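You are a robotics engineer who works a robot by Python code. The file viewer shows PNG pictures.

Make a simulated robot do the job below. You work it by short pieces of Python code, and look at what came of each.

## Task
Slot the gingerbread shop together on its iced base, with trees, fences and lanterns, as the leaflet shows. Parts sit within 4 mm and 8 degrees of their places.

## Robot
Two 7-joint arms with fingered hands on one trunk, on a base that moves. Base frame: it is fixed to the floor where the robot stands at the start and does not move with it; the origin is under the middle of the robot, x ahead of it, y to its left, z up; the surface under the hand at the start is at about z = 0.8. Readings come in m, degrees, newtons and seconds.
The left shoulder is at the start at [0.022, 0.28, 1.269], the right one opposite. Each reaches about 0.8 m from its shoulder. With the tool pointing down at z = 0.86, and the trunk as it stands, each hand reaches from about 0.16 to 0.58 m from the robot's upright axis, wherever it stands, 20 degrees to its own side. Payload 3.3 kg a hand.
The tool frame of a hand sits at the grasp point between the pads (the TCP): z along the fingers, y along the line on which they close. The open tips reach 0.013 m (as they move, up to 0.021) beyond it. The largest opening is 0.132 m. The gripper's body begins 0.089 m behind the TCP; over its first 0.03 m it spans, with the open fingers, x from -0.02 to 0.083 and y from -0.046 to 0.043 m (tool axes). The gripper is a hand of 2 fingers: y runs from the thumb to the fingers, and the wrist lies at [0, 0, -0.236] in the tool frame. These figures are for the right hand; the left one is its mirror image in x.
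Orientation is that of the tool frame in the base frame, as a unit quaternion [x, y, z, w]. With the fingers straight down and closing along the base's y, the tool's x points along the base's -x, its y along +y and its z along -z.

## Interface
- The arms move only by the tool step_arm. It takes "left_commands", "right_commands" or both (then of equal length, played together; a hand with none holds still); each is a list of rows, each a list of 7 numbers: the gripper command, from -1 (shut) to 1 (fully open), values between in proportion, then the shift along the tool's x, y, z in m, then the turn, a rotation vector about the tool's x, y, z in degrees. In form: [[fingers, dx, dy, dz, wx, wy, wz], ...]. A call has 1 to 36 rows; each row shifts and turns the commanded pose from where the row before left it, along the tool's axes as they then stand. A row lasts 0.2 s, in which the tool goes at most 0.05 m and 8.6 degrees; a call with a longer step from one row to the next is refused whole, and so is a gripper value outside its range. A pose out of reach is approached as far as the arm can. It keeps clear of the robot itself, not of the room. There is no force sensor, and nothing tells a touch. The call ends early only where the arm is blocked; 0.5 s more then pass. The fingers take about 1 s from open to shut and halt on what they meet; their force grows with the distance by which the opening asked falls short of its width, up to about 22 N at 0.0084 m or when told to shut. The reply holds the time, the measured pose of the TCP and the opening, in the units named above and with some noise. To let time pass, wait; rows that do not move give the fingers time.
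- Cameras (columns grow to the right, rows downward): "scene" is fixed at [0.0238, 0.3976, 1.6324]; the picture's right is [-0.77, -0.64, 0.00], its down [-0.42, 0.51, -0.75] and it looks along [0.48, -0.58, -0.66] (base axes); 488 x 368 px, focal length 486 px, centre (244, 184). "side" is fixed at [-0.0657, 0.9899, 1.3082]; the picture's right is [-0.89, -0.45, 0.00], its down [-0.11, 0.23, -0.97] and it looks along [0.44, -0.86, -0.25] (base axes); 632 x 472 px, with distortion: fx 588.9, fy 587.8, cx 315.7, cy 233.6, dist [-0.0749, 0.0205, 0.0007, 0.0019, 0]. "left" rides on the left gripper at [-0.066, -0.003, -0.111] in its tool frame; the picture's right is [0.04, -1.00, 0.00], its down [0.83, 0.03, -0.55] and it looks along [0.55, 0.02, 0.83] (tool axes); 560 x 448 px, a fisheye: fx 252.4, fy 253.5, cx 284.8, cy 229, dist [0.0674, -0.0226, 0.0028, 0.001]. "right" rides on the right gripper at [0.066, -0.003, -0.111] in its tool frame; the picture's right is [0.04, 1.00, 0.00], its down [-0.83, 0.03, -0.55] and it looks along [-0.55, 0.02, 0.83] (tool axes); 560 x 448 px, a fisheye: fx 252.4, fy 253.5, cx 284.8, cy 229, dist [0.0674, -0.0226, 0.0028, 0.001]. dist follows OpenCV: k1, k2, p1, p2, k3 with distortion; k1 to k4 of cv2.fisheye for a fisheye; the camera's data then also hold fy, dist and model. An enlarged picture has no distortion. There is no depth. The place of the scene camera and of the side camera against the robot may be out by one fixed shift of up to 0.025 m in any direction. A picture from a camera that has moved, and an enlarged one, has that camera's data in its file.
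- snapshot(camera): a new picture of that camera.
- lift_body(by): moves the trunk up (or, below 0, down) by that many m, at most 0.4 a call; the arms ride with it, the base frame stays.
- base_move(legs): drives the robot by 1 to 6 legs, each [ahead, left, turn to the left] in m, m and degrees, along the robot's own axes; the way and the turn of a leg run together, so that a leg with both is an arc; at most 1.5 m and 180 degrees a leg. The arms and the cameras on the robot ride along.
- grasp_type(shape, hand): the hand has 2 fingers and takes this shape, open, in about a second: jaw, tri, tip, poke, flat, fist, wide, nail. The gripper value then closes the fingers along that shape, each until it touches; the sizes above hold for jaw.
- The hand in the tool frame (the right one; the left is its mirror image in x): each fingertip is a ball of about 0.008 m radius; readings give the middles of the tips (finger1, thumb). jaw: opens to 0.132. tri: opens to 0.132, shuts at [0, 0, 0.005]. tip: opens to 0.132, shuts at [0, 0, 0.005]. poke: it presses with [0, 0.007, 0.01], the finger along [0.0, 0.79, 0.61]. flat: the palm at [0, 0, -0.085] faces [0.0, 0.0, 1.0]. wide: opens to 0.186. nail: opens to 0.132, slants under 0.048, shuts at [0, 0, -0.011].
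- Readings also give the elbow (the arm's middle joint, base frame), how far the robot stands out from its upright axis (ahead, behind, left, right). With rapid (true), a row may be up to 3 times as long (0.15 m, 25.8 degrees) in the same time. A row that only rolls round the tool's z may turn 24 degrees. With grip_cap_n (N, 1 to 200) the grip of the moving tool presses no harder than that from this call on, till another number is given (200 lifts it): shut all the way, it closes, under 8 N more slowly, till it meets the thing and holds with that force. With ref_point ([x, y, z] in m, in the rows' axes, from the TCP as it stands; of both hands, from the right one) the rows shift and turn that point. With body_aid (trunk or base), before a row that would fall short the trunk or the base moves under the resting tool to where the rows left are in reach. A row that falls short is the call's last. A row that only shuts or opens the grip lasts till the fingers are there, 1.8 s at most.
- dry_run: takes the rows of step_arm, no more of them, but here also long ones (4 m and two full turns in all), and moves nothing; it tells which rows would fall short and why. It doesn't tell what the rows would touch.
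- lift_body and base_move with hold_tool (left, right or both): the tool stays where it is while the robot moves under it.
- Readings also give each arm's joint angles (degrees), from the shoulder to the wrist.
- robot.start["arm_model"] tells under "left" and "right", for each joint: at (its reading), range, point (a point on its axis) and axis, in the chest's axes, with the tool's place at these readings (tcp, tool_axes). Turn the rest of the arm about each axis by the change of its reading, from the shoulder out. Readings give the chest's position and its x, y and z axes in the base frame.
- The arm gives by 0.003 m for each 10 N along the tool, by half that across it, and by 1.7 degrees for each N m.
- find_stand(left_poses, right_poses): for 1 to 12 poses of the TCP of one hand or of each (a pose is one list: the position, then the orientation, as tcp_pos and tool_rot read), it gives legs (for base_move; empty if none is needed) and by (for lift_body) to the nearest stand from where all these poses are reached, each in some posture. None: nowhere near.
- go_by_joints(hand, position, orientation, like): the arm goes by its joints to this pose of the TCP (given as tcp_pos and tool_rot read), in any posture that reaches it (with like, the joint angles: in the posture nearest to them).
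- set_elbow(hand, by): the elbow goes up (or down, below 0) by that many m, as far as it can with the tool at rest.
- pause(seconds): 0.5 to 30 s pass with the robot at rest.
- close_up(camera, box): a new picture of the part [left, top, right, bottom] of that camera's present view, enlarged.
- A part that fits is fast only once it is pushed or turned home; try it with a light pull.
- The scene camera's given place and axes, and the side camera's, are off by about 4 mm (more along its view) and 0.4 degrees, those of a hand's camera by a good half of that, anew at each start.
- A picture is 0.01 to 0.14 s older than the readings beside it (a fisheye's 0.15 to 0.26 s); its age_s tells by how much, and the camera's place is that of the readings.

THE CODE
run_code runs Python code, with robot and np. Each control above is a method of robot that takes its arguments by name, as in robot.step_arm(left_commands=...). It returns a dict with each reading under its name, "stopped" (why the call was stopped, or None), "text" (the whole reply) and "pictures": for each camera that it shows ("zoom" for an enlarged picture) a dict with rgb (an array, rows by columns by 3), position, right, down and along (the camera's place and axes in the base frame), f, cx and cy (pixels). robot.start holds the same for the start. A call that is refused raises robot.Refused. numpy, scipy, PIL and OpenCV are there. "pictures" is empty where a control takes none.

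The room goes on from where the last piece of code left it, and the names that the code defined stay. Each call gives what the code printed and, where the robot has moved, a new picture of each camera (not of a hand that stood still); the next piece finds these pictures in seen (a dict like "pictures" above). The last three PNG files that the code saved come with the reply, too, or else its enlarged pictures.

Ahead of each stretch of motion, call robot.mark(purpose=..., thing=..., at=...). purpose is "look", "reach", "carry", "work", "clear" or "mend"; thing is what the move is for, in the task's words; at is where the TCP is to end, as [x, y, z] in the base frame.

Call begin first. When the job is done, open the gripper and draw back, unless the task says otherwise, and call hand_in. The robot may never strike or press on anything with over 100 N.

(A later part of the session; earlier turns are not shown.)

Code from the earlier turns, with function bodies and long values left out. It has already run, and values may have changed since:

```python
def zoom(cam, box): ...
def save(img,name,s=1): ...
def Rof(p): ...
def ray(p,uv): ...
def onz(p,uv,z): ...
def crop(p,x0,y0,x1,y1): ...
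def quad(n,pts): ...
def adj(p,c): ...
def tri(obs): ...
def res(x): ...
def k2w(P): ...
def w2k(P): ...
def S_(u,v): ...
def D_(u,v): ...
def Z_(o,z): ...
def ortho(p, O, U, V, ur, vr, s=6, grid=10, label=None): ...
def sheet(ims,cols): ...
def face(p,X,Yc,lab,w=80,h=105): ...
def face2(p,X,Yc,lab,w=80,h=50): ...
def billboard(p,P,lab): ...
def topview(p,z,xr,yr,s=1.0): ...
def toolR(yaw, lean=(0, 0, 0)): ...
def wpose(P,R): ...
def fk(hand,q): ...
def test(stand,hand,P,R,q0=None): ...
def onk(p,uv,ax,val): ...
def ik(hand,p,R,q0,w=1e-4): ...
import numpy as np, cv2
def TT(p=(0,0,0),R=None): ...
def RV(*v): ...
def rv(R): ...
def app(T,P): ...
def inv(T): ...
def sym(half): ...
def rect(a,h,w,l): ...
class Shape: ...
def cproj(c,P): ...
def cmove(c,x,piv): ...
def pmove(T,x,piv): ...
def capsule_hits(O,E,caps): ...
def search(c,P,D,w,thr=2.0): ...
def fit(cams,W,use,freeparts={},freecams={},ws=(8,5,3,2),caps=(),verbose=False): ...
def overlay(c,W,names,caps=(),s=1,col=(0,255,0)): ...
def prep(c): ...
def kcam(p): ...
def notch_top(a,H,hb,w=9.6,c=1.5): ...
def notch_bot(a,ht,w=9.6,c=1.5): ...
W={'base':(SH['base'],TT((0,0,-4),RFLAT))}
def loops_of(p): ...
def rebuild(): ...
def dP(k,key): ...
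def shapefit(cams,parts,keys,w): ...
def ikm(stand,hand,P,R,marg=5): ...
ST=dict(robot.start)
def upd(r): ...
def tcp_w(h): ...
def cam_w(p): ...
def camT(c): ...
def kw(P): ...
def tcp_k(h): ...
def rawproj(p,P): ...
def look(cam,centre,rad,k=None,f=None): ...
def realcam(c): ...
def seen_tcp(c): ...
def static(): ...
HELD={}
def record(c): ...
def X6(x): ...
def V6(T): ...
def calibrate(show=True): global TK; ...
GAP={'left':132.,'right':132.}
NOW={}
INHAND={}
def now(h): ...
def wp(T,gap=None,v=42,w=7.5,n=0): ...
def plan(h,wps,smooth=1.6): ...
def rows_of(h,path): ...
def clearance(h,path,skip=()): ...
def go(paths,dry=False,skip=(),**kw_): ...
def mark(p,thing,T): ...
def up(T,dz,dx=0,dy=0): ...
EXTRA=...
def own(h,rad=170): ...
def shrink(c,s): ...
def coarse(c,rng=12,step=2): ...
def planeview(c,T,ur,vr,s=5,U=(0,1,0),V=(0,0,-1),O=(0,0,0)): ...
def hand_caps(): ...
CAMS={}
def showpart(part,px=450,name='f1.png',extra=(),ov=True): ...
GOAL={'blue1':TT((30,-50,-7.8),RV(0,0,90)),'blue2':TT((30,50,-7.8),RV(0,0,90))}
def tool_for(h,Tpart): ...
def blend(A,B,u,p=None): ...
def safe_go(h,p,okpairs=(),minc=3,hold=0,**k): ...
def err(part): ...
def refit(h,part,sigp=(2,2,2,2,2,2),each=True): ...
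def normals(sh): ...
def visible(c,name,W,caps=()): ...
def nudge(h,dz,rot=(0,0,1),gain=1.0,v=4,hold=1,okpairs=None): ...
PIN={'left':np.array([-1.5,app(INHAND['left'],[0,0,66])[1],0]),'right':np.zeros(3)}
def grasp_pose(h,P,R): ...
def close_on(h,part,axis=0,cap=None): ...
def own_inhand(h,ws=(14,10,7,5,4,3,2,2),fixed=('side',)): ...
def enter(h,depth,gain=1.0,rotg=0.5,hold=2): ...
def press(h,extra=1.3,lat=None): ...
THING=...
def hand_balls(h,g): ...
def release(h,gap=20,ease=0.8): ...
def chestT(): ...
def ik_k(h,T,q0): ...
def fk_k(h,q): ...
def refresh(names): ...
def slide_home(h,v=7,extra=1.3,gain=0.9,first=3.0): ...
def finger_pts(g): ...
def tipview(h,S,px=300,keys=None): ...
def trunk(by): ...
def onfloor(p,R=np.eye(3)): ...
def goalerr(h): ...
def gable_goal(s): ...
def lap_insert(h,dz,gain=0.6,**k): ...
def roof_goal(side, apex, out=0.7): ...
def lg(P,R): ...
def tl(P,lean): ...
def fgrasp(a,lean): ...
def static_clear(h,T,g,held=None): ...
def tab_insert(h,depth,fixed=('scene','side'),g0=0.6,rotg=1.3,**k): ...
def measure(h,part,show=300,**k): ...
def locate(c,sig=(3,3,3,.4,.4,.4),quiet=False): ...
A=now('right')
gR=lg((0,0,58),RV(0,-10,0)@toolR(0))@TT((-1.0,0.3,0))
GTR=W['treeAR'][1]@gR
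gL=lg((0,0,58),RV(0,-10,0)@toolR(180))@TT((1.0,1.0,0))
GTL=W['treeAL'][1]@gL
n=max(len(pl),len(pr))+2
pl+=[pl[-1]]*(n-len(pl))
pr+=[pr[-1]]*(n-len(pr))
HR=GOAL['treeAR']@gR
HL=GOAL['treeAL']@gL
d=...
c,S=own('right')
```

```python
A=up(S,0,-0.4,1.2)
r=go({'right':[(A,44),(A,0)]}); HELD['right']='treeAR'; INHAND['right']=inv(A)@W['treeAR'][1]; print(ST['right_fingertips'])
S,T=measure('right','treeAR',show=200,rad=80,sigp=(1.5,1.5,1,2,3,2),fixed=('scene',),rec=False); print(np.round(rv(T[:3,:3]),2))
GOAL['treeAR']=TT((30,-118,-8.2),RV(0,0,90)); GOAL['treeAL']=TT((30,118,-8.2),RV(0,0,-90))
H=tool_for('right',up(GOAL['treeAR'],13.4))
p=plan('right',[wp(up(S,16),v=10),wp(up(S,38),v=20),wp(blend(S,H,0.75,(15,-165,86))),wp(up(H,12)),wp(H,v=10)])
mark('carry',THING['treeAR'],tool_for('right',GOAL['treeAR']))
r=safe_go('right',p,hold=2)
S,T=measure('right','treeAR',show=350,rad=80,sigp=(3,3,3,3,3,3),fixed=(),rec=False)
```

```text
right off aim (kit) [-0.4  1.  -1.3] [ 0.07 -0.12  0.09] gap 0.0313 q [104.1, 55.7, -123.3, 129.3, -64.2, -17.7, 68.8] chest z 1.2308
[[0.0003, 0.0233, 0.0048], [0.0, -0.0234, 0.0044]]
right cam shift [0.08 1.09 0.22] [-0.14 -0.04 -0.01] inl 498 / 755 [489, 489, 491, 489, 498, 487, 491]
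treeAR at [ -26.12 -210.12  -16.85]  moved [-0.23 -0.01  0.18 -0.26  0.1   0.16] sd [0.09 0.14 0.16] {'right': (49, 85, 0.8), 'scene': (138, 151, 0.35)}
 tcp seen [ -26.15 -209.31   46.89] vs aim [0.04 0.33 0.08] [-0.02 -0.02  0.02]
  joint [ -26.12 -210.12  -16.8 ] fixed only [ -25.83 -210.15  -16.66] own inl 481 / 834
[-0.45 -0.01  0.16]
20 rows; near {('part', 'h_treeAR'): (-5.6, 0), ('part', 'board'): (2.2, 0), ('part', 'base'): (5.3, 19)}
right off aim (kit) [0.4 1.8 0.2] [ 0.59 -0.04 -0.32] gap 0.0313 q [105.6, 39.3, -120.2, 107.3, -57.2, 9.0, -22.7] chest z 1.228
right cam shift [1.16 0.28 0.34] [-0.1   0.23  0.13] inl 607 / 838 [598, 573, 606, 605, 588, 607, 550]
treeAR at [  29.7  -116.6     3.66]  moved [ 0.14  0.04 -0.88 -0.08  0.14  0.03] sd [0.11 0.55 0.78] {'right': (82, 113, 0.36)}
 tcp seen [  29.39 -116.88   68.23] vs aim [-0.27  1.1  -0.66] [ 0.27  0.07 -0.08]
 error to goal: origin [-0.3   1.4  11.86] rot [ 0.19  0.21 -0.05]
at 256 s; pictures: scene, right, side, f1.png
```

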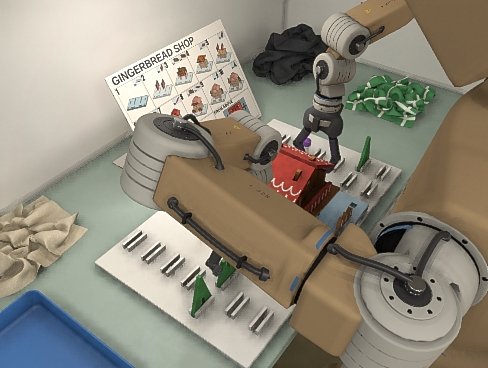

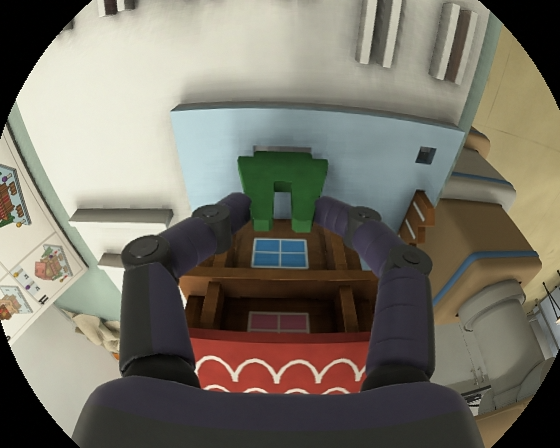

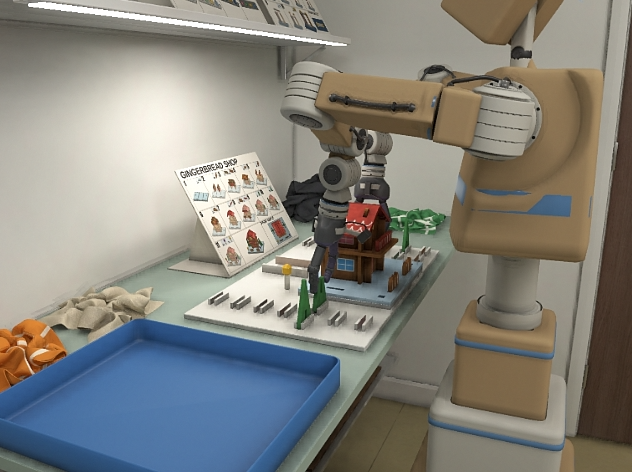

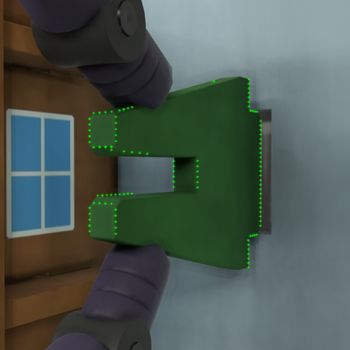

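```python
print(tab_insert('right',8.2,fixed=(),rad=80,rec=False,rotg=0.5,g0=0.75,sigp=(1,0.2,0.5,0.2,1,0.5)))
```

```text
right off aim (kit) [-0.2  0.5  0.5] [ 0.39 -0.03 -0.27] gap 0.0313 q [105.4, 39.5, -120.3, 107.2, -57.1, 8.8, -22.9] chest z 1.228
right cam shift [1.6  1.52 0.29] [-0.15  0.12  0.21] inl 604 / 837 [561, 534, 575, 584, 502, 604, 504]
treeAR at [  29.66 -117.25    1.98]  moved [-0.09  0.   -0.01 -0.01 -0.03 -0.  ] sd [0.1  0.16 0.23] {'right': (82, 117, 0.47)}
 tcp seen [  29.37 -117.51   66.57] vs aim [-0.15  0.34  0.19] [ 0.06  0.03 -0.08]
 error to goal: origin [-0.34  0.75 10.18] rot [ 0.17  0.14 -0.11]
right off aim (kit) [ 0.1 -0.5 -0.1] [ 0.33 -0.06 -0.24] gap 0.0313 q [104.6, 39.3, -120.6, 106.4, -56.6, 8.5, -23.6] chest z 1.228
right cam shift [0.79 0.82 0.03] [-0.26  0.13  0.26] inl 606 / 848 [583, 592, 512, 579, 586, 606, 518]
treeAR at [  30.82 -118.35   -3.04]  moved [ 0.05  0.03 -0.05  0.04  0.15  0.  ] sd [0.1  0.16 0.23] {'right': (59, 81, 0.39)}
 tcp seen [  30.61 -118.66   61.61] vs aim [ 0.98 -0.58 -0.18] [-0.01  0.03 -0.01]
 error to goal: origin [ 0.82 -0.35  5.16] rot [ 0.2   0.32 -0.06]
right off aim (kit) [-0.3  0.2  2.4] [ 0.33 -0.1  -0.23] gap 0.0314 q [103.8, 39.3, -120.6, 106.3, -56.1, 7.8, -23.8] chest z 1.228
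right cam shift [1.43 1.8  0.33] [-0.12  0.15  0.21] inl 572 / 862 [550, 554, 552, 551, 522, 572, 544]
treeAR at [  29.66 -117.4    -7.85]  moved [-0.02 -0.08  0.27 -0.31  0.15 -0.01] sd [0.14 0.16 0.23] {'right': (50, 67, 0.62)}
 tcp seen [  29.58 -117.54   56.52] vs aim [-0.23  0.73  1.39] [0.08 0.   0.05]
 error to goal: origin [-0.34  0.6   0.35] rot [-0.02  0.48 -0.02]
True
at 260 s; pictures: scene, right, side, f1.png
```

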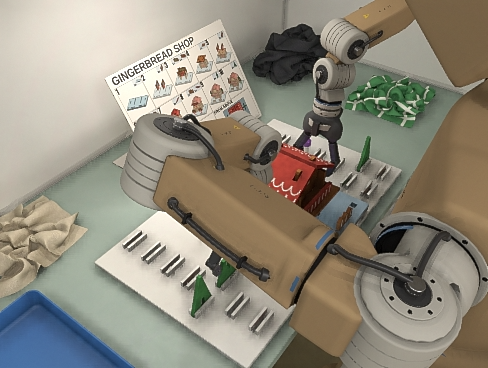

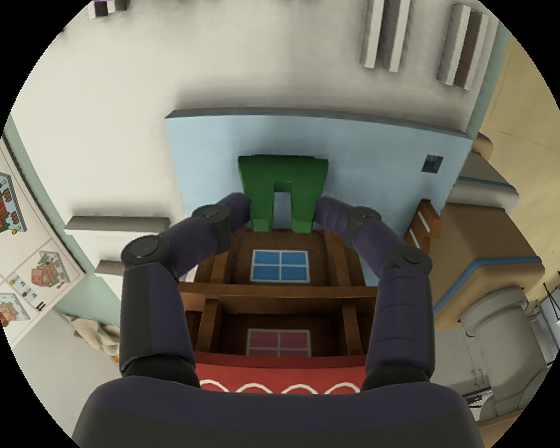

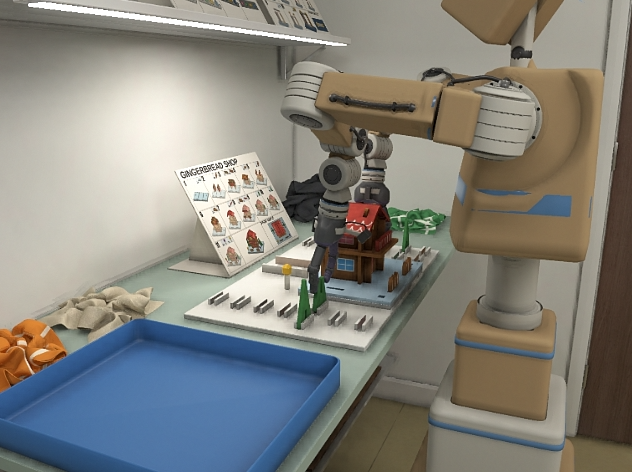

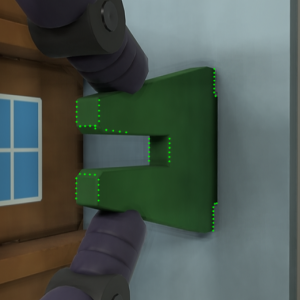

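```python
A=now('right'); HELD.pop('right'); mark('clear',THING['treeAR'],up(A,35,0,-10))
r=go({'right':[(up(A,0.8),33),(up(A,0.8),50)]}); NOW['right']=up(A,-0.5); A=now('right')
gBR=lg((0,0,73),toolR(90,(10,0,0)))@TT(-PIN['right']); GBR=W['treeBR'][1]@gBR
p=plan('right',[wp(up(A,36,0,-12),v=18),wp(blend(A,GBR,0.6,(-10,-230,112)),gap=30),wp(up(GBR,46,0,-6),gap=21),wp(GBR,v=14)])
mark('reach',THING['treeBR'],GBR)
r=safe_go('right',p)
c,S=own('left'); NOW['left']=S
tips=[app(inv(W['treeAL'][1])@S,np.array(t)*1000) for t in ST['left_fingertips']]; print(np.round(tips,1))
CAMS.clear(); CAMS['left']=c; CAMS['side']=look('side',S[:3,3],100)
save(tipview('left',S,200),'f1.png')
```

```text
right off aim (kit) [-1.1 -1.6 -0.9] [ 0.25 -0.1  -0.28] gap 0.0517 q [103.8, 39.3, -120.7, 106.4, -56.2, 7.7, -23.7] chest z 1.2279
12 rows; near {('hand', 'treeAR'): (7.0, 0), ('hand', 'treeBR'): (5.6, 9)}
right off aim (kit) [-1.2 -2.4  1.8] [-0.06  0.09 -0.23] gap 0.0215 q [111.8, 69.8, -126.5, 107.6, -66.0, 9.7, -53.3] chest z 1.2296
left cam shift [ 0.27 -0.74 -0.92] [ 0.03 -0.02  0.18] inl 487 / 802 [486, 486, 481, 480, 486, 487, 486]
EH [-1.37  0.71 -3.84 -0.11  0.09 -0.21] [ 1.    0.54  3.17  0.09  0.05 -0.09] TK [-1.53 -1.86 -1.87  0.02 -0.02 -0.05] last res [-0.62 -0.34  0.76 -0.02  0.14 -0.09]
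seen tcp [ 28.84 206.75  46.79] vs aim [-1.34 -2.38  0.76] [0.33 0.02 0.07]
[[ -0.2 -37.6  58.7]
 [ -1.   30.4  60. ]]
at 264 s; pictures: scene, right, side, f1.png
```

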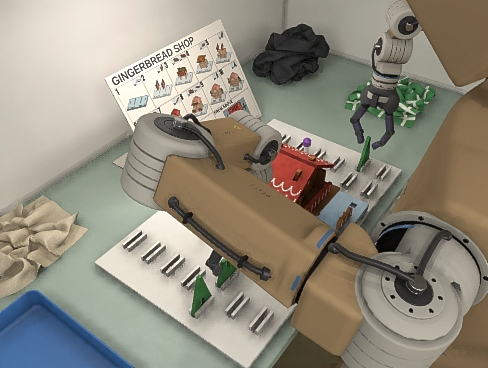

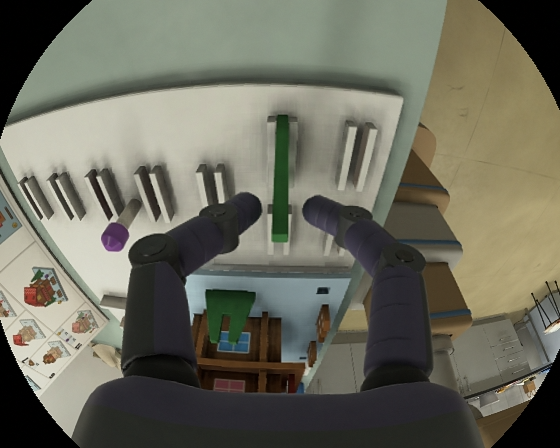

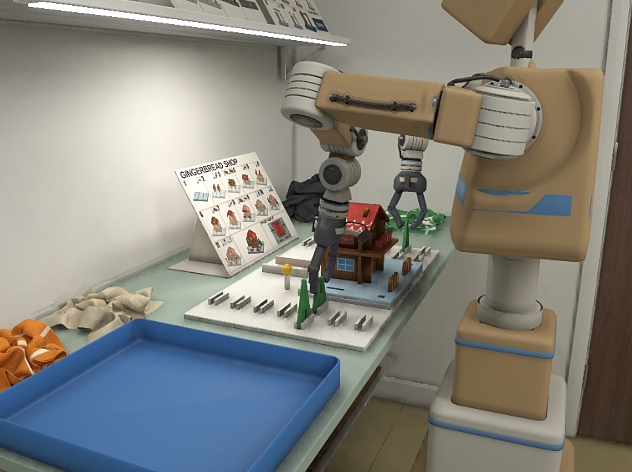

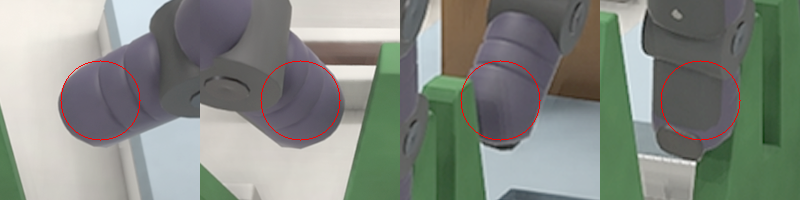

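```python
A=up(S,-0.5,0.4,3.3)
mark('reach',THING['treeAL'],A)
r=go({'left':[(A,46),(A,44),(A,0)]}); HELD['left']='treeAL'; INHAND['left']=inv(A)@W['treeAL'][1]; print(ST['left_fingertips'])
S,T=measure('left','treeAL',show=200,rad=80,sigp=(1.5,1.5,1,2,3,2),rec=False); print(np.round(rv(T[:3,:3]),2))
GOAL['treeAL'][2,3]=-7.9
H=tool_for('left',up(GOAL['treeAL'],13.2))
p=plan('left',[wp(up(S,16),v=10),wp(up(S,38),v=20),wp(blend(S,H,0.8,(30,165,86))),wp(up(H,12)),wp(H,v=10)])
mark('carry',THING['treeAL'],tool_for('left',GOAL['treeAL']))
r=safe_go('left',p,hold=2)
S,T=measure('left','treeAL',show=300,rad=80,sigp=(3,3,3,3,3,3),rec=False)
if np.abs(goalerr('left')[:2]).max()<3.5: print(tab_insert('left',7.9,rad=80,rec=False,rotg=0.8,g0=0.65))
```

```text
left off aim (kit) [1.1 0.7 0.5] [-0.    0.03 -0.11] gap 0.0332 q [99.7, 2.2, -114.6, 99.4, -66.1, -5.3, 96.5] chest z 1.2296
[[0.0, 0.0217, 0.0039], [-0.0002, -0.0243, 0.0038]]
left cam shift [-0.92 -1.24  0.29] [-0.02  0.06  0.08] inl 470 / 692 [456, 416, 412, 470, 416, 458, 416]
treeAL at [ 29.93 210.92 -16.92]  moved [-0.45  0.44 -0.51  0.42  0.13  0.27] sd [0.08 0.11 0.1 ] {'left': (26, 75, 1.07), 'scene': (131, 275, 0.68), 'side': (193, 203, 0.33)}
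 tcp seen [ 29.7  210.07  46.94] vs aim [0.46 0.02 0.66] [ 0.02  0.02 -0.04]
  joint [ 29.94 210.92 -16.95] fixed only [ 29.99 210.8  -17.11] own inl 474 / 769
[0.48 0.17 0.28]
20 rows; near {('part', 'h_treeAL'): (-5.2, 0), ('part', 'board'): (2.0, 0), ('part', 'base'): (5.4, 19)}
left off aim (kit) [ 1.2  1.6 -1.8] [-0.37  0.14 -0.06] gap 0.0329 q [105.9, -6.5, -121.2, 84.8, -47.3, 17.0, 5.1] chest z 1.228
left cam shift [-0.78 -1.61 -0.35] [-0.11 -0.07  0.41] inl 594 / 862 [592, 593, 593, 594, 477, 593, 511]
treeAL at [ 30.34 117.77   3.5 ]  moved [ 0.1  -0.18 -1.2  -0.01  0.31 -0.15] sd [0.06 0.09 0.08] {'left': (75, 102, 0.47), 'scene': (58, 302, 0.93), 'side': (269, 306, 0.35)}
 tcp seen [ 30.19 119.03  68.61] vs aim [ 0.47  0.49 -0.61] [-0.48  0.04  0.28]
 error to goal: origin [ 0.34 -0.23 11.4 ] rot [-0.49  0.35  0.14]
  joint [ 30.31 117.82   3.51] fixed only [ 30.3  118.06   3.57] own inl 690 / 965
 error to goal: origin [ 0.31 -0.18 11.41] rot [-0.49  0.38  0.12]
left off aim (kit) [-0.7  0.5  0.8] [ 0.15 -0.23 -0.36] gap 0.0329 q [105.8, -6.9, -121.2, 84.9, -47.6, 16.4, 5.6] chest z 1.228
left cam shift [ 0.07 -0.85 -0.12] [-0.17 -0.01 -0.02] inl 556 / 845 [554, 555, 553, 556, 555, 554, 483]
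treeAL at [ 29.74 117.91   2.4 ]  moved [-0.46  0.19  0.35 -0.23 -0.01 -0.26] sd [0.06 0.09 0.08] {'left': (80, 104, 0.18), 'scene': (88, 305, 0.72), 'side': (285, 311, 0.35)}
 tcp seen [ 29.72 118.77  67.2 ] vs aim [-0.09 -0.17  0.25] [ 0.09 -0.16 -0.22]
 error to goal: origin [-0.26 -0.09 10.3 ] rot [-0.38  0.01 -0.43]
  joint [ 29.74 117.88   2.38] fixed only [ 29.7  117.89   2.41] own inl 637 / 955
 error to goal: origin [-0.26 -0.12 10.28] rot [-0.32  0.04 -0.48]
left off aim (kit) [-0.3  0.9 -0.4] [0.24 0.02 0.16] gap 0.0329 q [105.1, -7.1, -121.6, 84.4, -47.4, 16.0, 5.6] chest z 1.228
left cam shift [ 0.01 -1.31  0.09] [-0.06  0.01  0.01] inl 539 / 831 [533, 536, 534, 539, 531, 534, 474]
treeAL at [ 30.51 118.52  -2.58]  moved [ 0.2   0.02 -0.    0.02 -0.13  0.16] sd [0.06 0.1  0.08] {'left': (53, 79, 0.31), 'scene': (68, 280, 0.75), 'side': (244, 281, 0.38)}
 tcp seen [ 30.25 119.15  62.18] vs aim [0.35 0.42 0.22] [0.08 0.05 0.27]
 error to goal: origin [0.51 0.52 5.32] rot [-0.22 -0.04  0.19]
  joint [ 30.52 118.52  -2.59] fixed only [ 30.58 118.42  -2.6 ] own inl 601 / 929
 error to goal: origin [0.52 0.52 5.31] rot [-0.2  -0.04  0.16]
left off aim (kit) [-0.6 -0.4  1.8] [ 0.06  0.   -0.21] gap 0.0329 q [104.3, -7.3, -121.9, 83.8, -47.2, 15.6, 5.3] chest z 1.2281
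left cam shift [-0.08 -0.74 -1.27] [-0.05  0.08 -0.09] inl 561 / 837 [556, 559, 555, 561, 554, 363, 556]
treeAL at [ 30.17 117.46  -7.34]  moved [ 0.09 -0.03  0.41  0.13  0.2  -0.09] sd [0.07 0.1  0.09] {'left': (49, 72, 0.38), 'scene': (65, 275, 0.82), 'side': (236, 275, 0.28)}
 tcp seen [ 29.93 118.11  57.02] vs aim [-0.05 -0.5   1.46] [-0.09 -0.06  0.04]
 error to goal: origin [ 0.17 -0.54  0.56] rot [-0.16  0.1   0.12]
  joint [ 30.16 117.49  -7.32] fixed only [ 30.2  117.4   -7.26] own inl 602 / 910
 error to goal: origin [ 0.16 -0.51  0.58] rot [-0.15  0.09  0.1 ]
True
at 274 s; pictures: scene, left, side, f1.png
```

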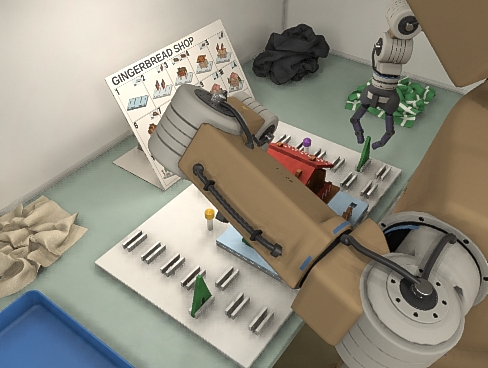

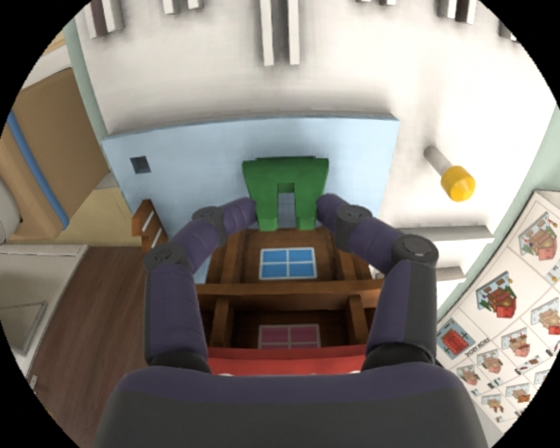

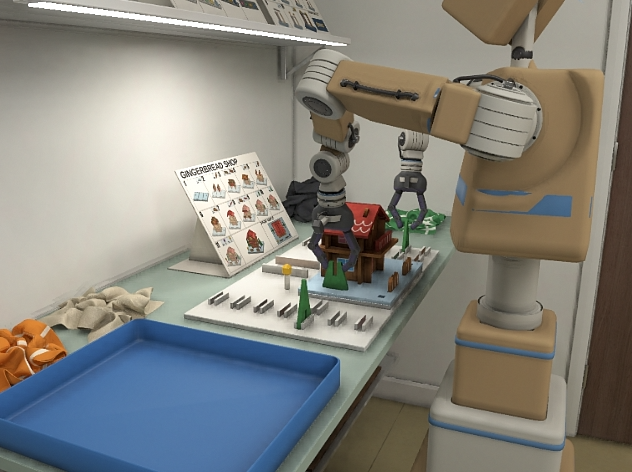

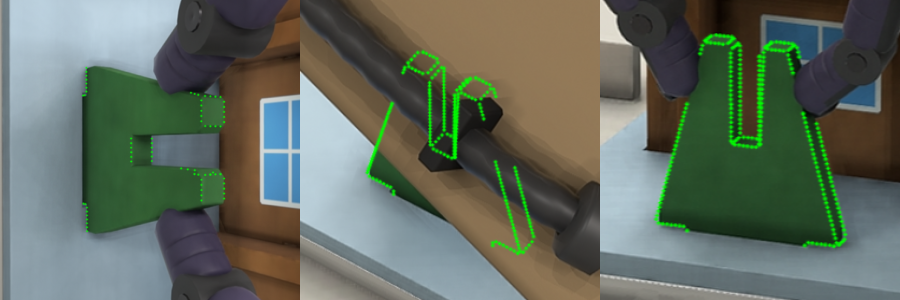

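```python
import inspect
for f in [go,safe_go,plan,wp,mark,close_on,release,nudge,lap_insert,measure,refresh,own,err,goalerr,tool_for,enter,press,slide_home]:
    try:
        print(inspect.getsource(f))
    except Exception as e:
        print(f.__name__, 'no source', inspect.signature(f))
print(HELD, GAP, PIN)
print({k:np.round(V6(v[1]),1) for k,v in W.items() if 'tree' in k})
print(EXTRA.keys())
```

```text
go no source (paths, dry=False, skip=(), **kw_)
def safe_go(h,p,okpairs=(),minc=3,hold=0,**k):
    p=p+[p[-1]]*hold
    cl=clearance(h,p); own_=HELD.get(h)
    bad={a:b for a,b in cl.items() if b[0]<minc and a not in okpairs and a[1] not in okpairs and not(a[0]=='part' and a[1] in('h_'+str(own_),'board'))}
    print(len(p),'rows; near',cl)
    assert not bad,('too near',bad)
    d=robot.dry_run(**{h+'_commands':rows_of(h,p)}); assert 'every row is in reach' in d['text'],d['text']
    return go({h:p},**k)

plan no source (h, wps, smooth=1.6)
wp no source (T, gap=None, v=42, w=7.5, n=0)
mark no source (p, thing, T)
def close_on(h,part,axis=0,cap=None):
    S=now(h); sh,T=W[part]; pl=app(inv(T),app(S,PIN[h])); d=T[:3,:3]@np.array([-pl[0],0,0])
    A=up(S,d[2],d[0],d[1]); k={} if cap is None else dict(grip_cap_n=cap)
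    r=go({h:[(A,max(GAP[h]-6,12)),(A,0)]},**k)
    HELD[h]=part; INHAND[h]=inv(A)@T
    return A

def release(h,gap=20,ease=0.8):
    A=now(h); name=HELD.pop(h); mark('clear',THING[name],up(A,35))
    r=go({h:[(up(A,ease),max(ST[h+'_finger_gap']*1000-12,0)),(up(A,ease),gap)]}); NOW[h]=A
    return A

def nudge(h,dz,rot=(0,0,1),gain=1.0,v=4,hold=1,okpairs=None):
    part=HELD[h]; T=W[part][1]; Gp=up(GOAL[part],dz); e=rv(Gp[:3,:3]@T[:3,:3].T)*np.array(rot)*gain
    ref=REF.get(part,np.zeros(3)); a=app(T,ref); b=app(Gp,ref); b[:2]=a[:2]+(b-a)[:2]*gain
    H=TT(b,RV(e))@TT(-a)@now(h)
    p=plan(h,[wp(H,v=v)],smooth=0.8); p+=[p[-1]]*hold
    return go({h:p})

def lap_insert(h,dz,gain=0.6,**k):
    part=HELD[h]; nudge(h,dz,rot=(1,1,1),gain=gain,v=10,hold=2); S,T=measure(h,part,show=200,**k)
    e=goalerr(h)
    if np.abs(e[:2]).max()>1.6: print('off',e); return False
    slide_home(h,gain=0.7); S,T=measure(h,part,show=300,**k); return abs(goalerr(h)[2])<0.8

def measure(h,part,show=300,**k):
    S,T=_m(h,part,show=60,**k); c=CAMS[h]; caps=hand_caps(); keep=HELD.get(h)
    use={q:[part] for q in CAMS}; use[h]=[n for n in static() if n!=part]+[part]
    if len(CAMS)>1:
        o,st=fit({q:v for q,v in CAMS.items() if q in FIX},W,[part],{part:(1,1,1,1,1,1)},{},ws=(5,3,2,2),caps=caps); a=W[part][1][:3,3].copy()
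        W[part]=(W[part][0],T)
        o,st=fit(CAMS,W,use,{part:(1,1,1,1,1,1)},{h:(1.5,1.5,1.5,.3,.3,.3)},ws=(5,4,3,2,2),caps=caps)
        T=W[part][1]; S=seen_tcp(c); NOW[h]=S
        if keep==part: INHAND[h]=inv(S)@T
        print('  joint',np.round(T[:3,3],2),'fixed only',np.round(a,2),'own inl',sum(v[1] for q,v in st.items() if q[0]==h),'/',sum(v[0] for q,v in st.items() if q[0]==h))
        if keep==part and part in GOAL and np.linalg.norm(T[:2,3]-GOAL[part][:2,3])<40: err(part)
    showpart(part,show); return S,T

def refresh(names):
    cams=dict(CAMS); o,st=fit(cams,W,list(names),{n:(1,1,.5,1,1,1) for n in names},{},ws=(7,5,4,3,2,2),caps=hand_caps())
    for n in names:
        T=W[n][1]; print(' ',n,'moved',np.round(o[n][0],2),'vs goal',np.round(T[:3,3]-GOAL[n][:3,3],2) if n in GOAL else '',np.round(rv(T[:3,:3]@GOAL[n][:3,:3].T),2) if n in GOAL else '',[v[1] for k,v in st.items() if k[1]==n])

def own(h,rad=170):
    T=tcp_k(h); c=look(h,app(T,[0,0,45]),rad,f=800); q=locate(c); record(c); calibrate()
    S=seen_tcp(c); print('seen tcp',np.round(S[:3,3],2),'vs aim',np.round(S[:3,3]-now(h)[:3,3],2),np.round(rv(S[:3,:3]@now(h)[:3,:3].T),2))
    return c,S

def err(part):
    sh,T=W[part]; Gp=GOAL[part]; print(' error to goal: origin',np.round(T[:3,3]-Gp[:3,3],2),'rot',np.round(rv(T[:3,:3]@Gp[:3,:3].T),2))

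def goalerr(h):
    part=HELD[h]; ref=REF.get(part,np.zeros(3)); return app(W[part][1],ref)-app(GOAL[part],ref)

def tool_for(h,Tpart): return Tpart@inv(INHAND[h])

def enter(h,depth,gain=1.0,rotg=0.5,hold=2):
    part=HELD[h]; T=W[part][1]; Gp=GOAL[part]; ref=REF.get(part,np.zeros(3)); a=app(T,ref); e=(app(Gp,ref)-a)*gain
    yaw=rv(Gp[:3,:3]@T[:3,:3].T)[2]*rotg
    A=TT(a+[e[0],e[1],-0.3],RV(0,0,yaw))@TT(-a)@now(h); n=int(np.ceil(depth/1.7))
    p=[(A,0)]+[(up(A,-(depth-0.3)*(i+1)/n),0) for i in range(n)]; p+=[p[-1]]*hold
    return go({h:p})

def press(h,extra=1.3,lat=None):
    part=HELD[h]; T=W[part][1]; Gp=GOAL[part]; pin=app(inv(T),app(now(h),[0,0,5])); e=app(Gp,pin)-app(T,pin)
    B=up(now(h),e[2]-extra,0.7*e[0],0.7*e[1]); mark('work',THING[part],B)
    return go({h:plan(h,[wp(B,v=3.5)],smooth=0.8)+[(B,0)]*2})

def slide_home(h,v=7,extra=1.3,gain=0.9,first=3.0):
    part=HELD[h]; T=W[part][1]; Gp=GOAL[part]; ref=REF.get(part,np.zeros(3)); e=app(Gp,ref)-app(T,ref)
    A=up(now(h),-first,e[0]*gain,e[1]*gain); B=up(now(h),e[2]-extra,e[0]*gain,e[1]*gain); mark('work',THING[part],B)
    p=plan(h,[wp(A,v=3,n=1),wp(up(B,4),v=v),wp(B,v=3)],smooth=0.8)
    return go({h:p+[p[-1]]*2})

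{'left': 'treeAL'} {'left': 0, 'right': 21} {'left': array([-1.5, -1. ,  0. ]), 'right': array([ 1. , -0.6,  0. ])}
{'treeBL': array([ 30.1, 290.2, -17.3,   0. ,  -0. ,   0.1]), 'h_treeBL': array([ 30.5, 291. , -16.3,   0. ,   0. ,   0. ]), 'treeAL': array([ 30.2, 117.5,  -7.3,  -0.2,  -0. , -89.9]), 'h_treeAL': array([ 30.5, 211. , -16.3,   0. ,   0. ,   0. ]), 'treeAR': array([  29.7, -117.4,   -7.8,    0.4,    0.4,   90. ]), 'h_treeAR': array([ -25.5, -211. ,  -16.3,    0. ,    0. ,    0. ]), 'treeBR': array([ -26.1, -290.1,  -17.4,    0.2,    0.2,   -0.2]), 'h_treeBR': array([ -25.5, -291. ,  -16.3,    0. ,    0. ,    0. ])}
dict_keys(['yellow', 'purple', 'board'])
at 274 s; pictures: none, as the robot has not moved
```

```python
A=now('left'); HELD.pop('left'); mark('clear',THING['treeAL'],up(A,36,0,12))
r=go({'left':[(up(A,0.8),35),(up(A,0.8),52)]}); NOW['left']=up(A,-0.5)
gBL=lg((0,0,73),toolR(90,(-10,0,0)))@TT(-PIN['left'])
GBL=W['treeBL'][1]@gBL
A=now('left')
p=plan('left',[wp(up(A,36,0,12),52),wp(up(GBL,40,0,-25),30,v=45),wp(up(GBL,18),21,v=20),wp(GBL,21,v=9)])
print(np.round(V6(GBL),1),len(p)); print(clearance('left',p))
```

```text
left off aim (kit) [-0.5 -0.1 -1.3] [ 0.2  -0.04 -0.04] gap 0.0519 q [104.2, -7.5, -121.9, 83.7, -47.2, 15.5, 5.4] chest z 1.228
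[  29.1  289.6   60.9  122.1 -122.    10.7] 10
{('hand', 'treeAL'): (9.0, 0), ('hand', 'treeBL'): (5.2, 7)}
at 275 s; pictures: scene, left, side
```

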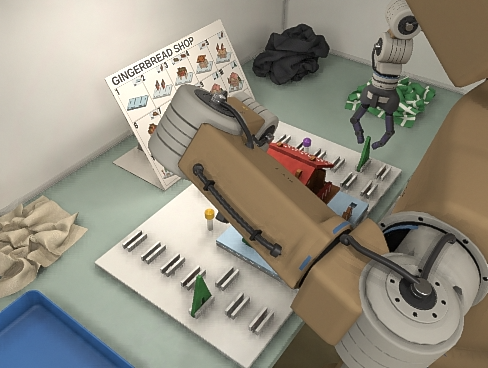

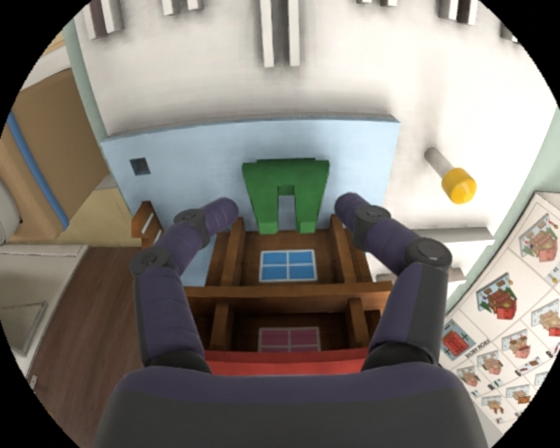

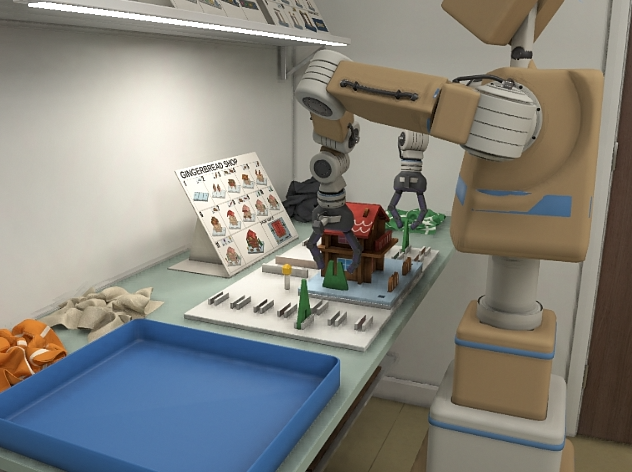

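```python
import inspect
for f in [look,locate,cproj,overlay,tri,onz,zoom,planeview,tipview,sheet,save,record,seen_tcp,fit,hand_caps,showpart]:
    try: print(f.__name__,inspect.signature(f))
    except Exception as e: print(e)
cL,S=own('left')
print(type(cL), cL.keys() if isinstance(cL,dict) else vars(cL).keys())
cy=look('left',np.array([149.7,119.5,12]),50)
locate_res=None
cs=look('scene',np.array([-26,-290,50]),80)
cd=look('side',np.array([-26,-290,50]),80)
print(cy.keys() if isinstance(cy,dict) else '')
```

```text
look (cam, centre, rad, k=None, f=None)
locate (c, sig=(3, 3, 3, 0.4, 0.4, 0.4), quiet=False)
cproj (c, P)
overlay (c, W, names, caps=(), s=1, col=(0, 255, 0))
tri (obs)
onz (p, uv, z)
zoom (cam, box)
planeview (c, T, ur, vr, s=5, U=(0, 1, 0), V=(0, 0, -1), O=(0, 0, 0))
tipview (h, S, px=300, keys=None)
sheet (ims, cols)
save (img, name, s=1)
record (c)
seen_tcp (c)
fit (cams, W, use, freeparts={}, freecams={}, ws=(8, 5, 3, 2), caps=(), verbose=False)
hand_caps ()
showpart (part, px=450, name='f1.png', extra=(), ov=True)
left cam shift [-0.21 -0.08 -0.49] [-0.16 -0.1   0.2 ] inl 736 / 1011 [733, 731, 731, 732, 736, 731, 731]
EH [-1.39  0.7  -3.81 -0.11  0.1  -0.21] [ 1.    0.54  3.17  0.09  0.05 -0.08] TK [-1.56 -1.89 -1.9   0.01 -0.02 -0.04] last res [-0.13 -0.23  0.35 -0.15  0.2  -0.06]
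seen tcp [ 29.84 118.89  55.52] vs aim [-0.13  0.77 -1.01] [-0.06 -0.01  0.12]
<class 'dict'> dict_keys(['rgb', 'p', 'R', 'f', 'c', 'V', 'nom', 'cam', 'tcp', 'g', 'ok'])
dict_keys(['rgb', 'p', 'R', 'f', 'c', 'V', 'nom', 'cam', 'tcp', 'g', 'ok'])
at 275 s; pictures: 3052_zoom.png, 3053_zoom.png, 3055_zoom.png
```

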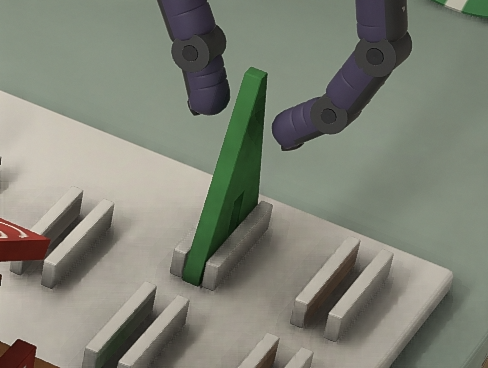

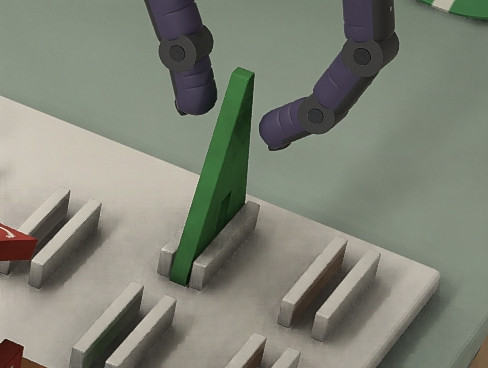

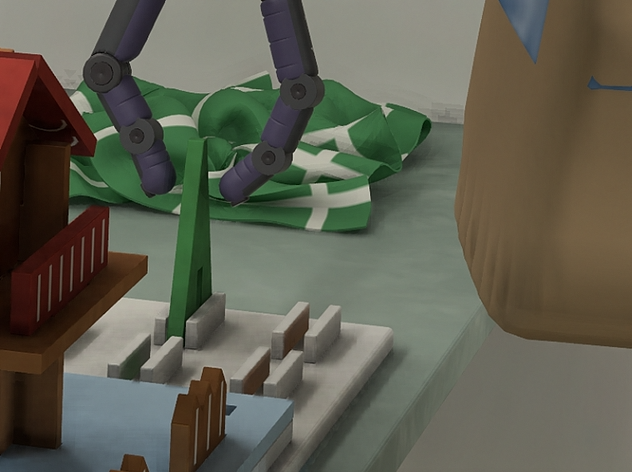

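```python
print({k:(np.round(v,3) if isinstance(v,np.ndarray) and v.size<20 else type(v)) for k,v in cy.items() if k!='nom'}); print(cy['nom'])
print({k:(np.round(v,3) if isinstance(v,np.ndarray) and v.size<20 else type(v)) for k,v in cL.items() if k!='nom'}); print(cL['nom'])
cys=look('side',np.array([149.7,119.5,12]),45); cyc=look('scene',np.array([149.7,119.5,12]),45)
save(cy['rgb'],'f1.png'); save(cys['rgb'],'f2.png'); save(cyc['rgb'],'f3.png')
print(EXTRA['yellow'])
```

```text
{'rgb': <class 'numpy.ndarray'>, 'p': array([ 31.062, 205.786, 156.473]), 'R': array([[-0.588, -0.809,  0.   ],
       [-0.567,  0.413, -0.712],
       [ 0.576, -0.419, -0.702]]), 'f': <class 'float'>, 'c': array([367., 367.]), 'V': array([[-0.559,  0.602,  0.57 , -0.   ],
       [-0.586, -0.774,  0.242, -0.   ],
       [ 0.586, -0.199,  0.785,  0.   ],
       [ 0.   ,  0.   ,  0.   ,  1.   ]]), 'cam': <class 'str'>, 'tcp': array([[   0.067,   -0.998,    0.014,  448.3  ],
       [  -0.983,   -0.068,   -0.172, -138.7  ],
       [   0.172,   -0.003,   -0.985,  884.9  ],
       [   0.   ,    0.   ,    0.   ,    1.   ]]), 'g': <class 'numpy.ndarray'>, 'ok': <class 'numpy.ndarray'>}
[[  0.9996   0.0151   0.0239 445.6   ]
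 [  0.0274  -0.7243  -0.689  -53.1   ]
 [  0.0069   0.6894  -0.7244 981.6   ]
 [  0.       0.       0.       1.    ]]
{'rgb': <class 'numpy.ndarray'>, 'p': array([ 30.934, 205.717, 156.064]), 'R': array([[ 0.002, -0.832,  0.554],
       [-1.   ,  0.001,  0.006],
       [-0.005, -0.554, -0.832]]), 'f': <class 'int'>, 'c': array([785., 785.]), 'V': array([[ 0.033,  0.984,  0.177,  0.   ],
       [-0.999,  0.031,  0.012,  0.   ],
       [ 0.006, -0.177,  0.984,  0.   ],
       [ 0.   ,  0.   ,  0.   ,  1.   ]]), 'cam': <class 'str'>, 'tcp': array([[   0.067,   -0.998,    0.014,  448.3  ],
       [  -0.983,   -0.068,   -0.172, -138.7  ],
       [   0.172,   -0.003,   -0.985,  884.9  ],
       [   0.   ,    0.   ,    0.   ,    1.   ]]), 'g': <class 'numpy.ndarray'>, 'ok': <class 'numpy.ndarray'>}
[[  0.9996   0.0151   0.0239 445.6   ]
 [  0.0274  -0.7243  -0.689  -53.1   ]
 [  0.0069   0.6894  -0.7244 981.6   ]
 [  0.       0.       0.       1.    ]]
(<Shape object at 0x7fe31c15dd10>, array([[  1. ,   0. ,   0. , 149.7],
       [  0. ,   1. ,   0. , 119.5],
       [  0. ,   0. ,   1. , -17.5],
       [  0. ,   0. ,   0. ,   1. ]]))
at 275 s; pictures: f1.png, f2.png, f3.png
```

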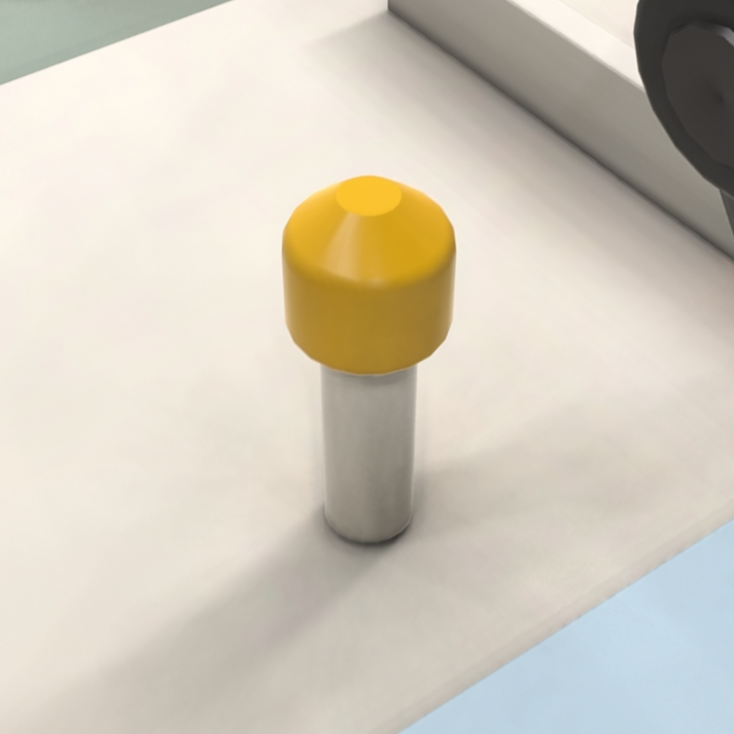

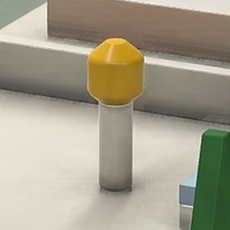

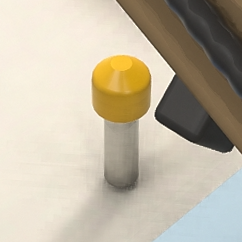

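```python
LANT_Y=[dict(cy),dict(cys),dict(cyc)]
# carry over the correction found for this hand picture
LANT_Y[0]['p']=cL['p'].copy()
refresh(['treeAL'])
NOW['left']=S.copy()
A=now('left')
p=plan('left',[wp(up(A,36,0,12),52),wp(up(GBL,40,0,-25),30,v=42),wp(up(GBL,20),21,v=20),wp(GBL,21,v=8)])
mark('reach',THING['treeBL'],GBL)
r=safe_go('left',p,hold=2,okpairs=('treeBL',))
cL,S=own('left'); S,T=measure('left','treeBL',show=300)
print(np.round(app(inv(T),app(S,PIN['left']+np.array([0,0,5]))),2))
```

```text
treeAL moved [ 0.   -0.02 -0.02  0.01  0.03 -0.04] vs goal [ 0.14 -0.52  0.56] [-0.14  0.12  0.06] [48, 70, 251]
12 rows; near {('hand', 'treeAL'): (8.7, 0), ('hand', 'treeBL'): (5.2, 7)}
left off aim (kit) [ 0.3 -1.4 -0. ] [ 0.33  0.05 -0.3 ] gap 0.0217 q [107.7, 22.8, -126.0, 105.5, -48.1, 8.8, -8.9] chest z 1.2304
left cam shift [ 0.24 -0.8   0.16] [-0.03 -0.02 -0.02] inl 909 / 1120 [904, 909]
EH [-1.38  0.7  -3.75 -0.11  0.1  -0.21] [ 0.99  0.51  3.22  0.09  0.06 -0.09] TK [-1.55 -1.94 -1.84  0.01 -0.02 -0.05] last res [ 0.2   0.6   0.37 -0.03  0.01  0.03]
seen tcp [ 30.18 288.6   60.87] vs aim [ 1.12 -0.96 -0.02] [ 0.16 -0.09 -0.34]
left cam shift [-0.02 -0.62  0.06] [-0.05 -0.05  0.01] inl 791 / 981 [790, 791]
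treeBL at [ 30.88 288.73 -17.18]  moved [ 0.24 -0.37  0.09 -1.35 -0.67  0.6 ] sd [0.07 0.12 0.13] {'left': (86, 163, 0.96), 'scene': (105, 222, 0.71), 'side': (228, 243, 0.29)}
 tcp seen [ 30.04 288.64  60.85] vs aim [ 0.98 -0.92 -0.04] [ 0.15 -0.11 -0.32]
  joint [ 30.84 288.81 -17.07] fixed only [ 30.39 289.83 -17.02] own inl 902 / 1149
[ 1.05 -1.23 72.78]
at 277 s; pictures: scene, left, side, f1.png
```

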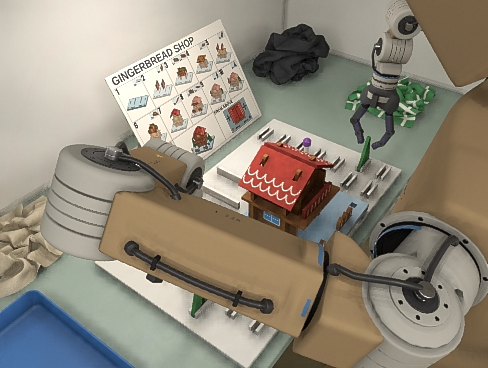

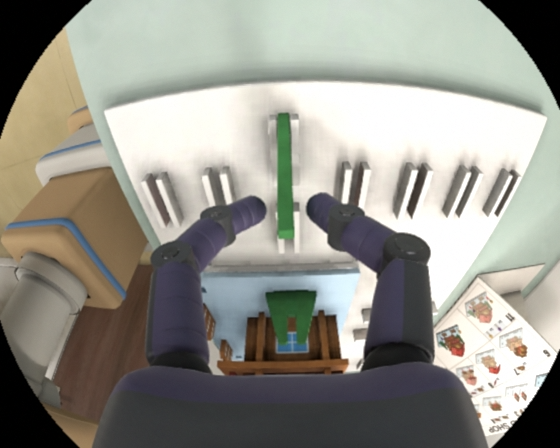

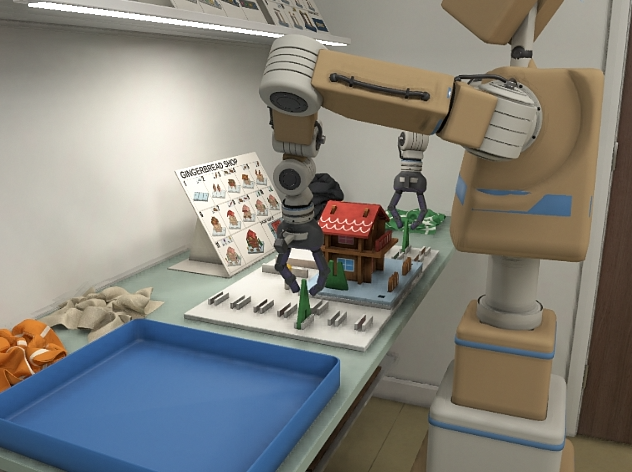

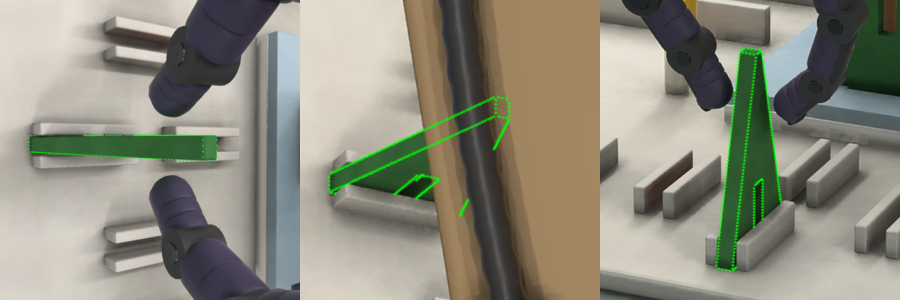

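```python
sh,T=W['treeBL']; print(vars(sh).keys()); print(np.round(sh.poly,2) if hasattr(sh,'poly') else {k:v for k,v in vars(sh).items() if np.size(v)<60})
print(np.round(V6(T),2))
W['treeBL']=(sh,TT((30.6,290.0,-17.3)))
o,st=fit(CAMS,W,['treeBL'],{'treeBL':(1,1,0,0,1,1)},{},ws=(5,4,3,2,2),caps=hand_caps())
print(np.round(V6(W['treeBL'][1]),2),st)
showpart('treeBL',620)
```

```text
dict_keys(['loops', 't', 'P', 'D', 'ID', 'mn', 'mx', 's', 'sd', 'box', 'N1', 'N2'])
{'loops': [array([[  6.3   ,   0.    ],
       [ 29.35  ,   0.    ],
       [  2.9   ,  94.45  ],
       [ -2.9   ,  94.45  ],
       [-29.35  ,   0.    ],
       [ -6.3   ,   0.    ],
       [ -4.8   ,   1.5   ],
       [ -4.8   ,  31.7691],
       [  4.8   ,  31.7691],
       [  4.8   ,   1.5   ]])], 't': 7.95, 'mn': array([-31.35,  -2.  ]), 'mx': array([31.35, 96.45]), 's': 8, 'box': array([[ -3.975, -29.35 ,   0.   ],
       [ -3.975, -29.35 ,  94.45 ],
       [ -3.975,  29.35 ,   0.   ],
       [ -3.975,  29.35 ,  94.45 ],
       [  3.975, -29.35 ,   0.   ],
       [  3.975, -29.35 ,  94.45 ],
       [  3.975,  29.35 ,   0.   ],
       [  3.975,  29.35 ,  94.45 ]])}
[ 30.84 288.81 -17.07  -1.43  -0.77   0.59]
<string>:110: RuntimeWarning: divide by zero encountered in divide
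<string>:110: RuntimeWarning: invalid value encountered in divide
numpy/linalg/_linalg.py:2431: RuntimeWarning: invalid value encountered in det
  r = _umath_linalg.det(a, signature=signature)
Traceback (most recent call last):
  File "code105", line 5, in <module>
    print(np.round(V6(W['treeBL'][1]),2),st)
                   ~~^^^^^^^^^^^^^^^^
numpy.linalg.LinAlgError: SVD did not converge
at 277 s; pictures: none, as the robot has not moved
```

```python
W['treeBL']=(sh,TT((30.6,290.0,-17.3)))
print([ (k,np.isnan(c['p']).any()) for k,c in CAMS.items()])
o,st=fit(CAMS,W,['treeBL'],{'treeBL':(1,1,.01,.01,1,1)},{},ws=(5,4,3,2,2),caps=hand_caps())
print(np.round(V6(W['treeBL'][1]),2),st)
showpart('treeBL',620)
print(W['treeAL'][0].loops)
```

```text
[('left', np.False_), ('scene', np.False_), ('side', np.False_)]
[ 30.2  290.4  -17.3    0.    -0.26   0.47] {('left', 'treeBL'): (148, 115, 0.44666466214815065), ('scene', 'treeBL'): (219, 123, 0.5626709527794587), ('side', 'treeBL'): (244, 223, 0.3464458267105503)}
[array([[ 18.5   ,   0.    ],
       [ 20.    ,   1.5   ],
       [ 20.    ,   8.3759],
       [ 31.05  ,   8.3759],
       [ 14.05  ,  71.1   ],
       [  6.3   ,  71.1   ],
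       [  4.8   ,  69.6   ],
       [  4.8   ,  38.1348],
       [ -4.8   ,  38.1348],
       [ -4.8   ,  69.6   ],
       [ -6.3   ,  71.1   ],
       [ -4.8   ,  38.1348],
       [ -4.8   ,  69.6   ],
       [ -6.3   ,  71.1   ],
       [-14.05  ,  71.1   ],
       [-31.05  ,   8.3759],
       [-20.    ,   8.3759],
       [-20.    ,   1.5   ],
       [-18.5   ,   0.    ]])]
at 277 s; pictures: f1.png
```

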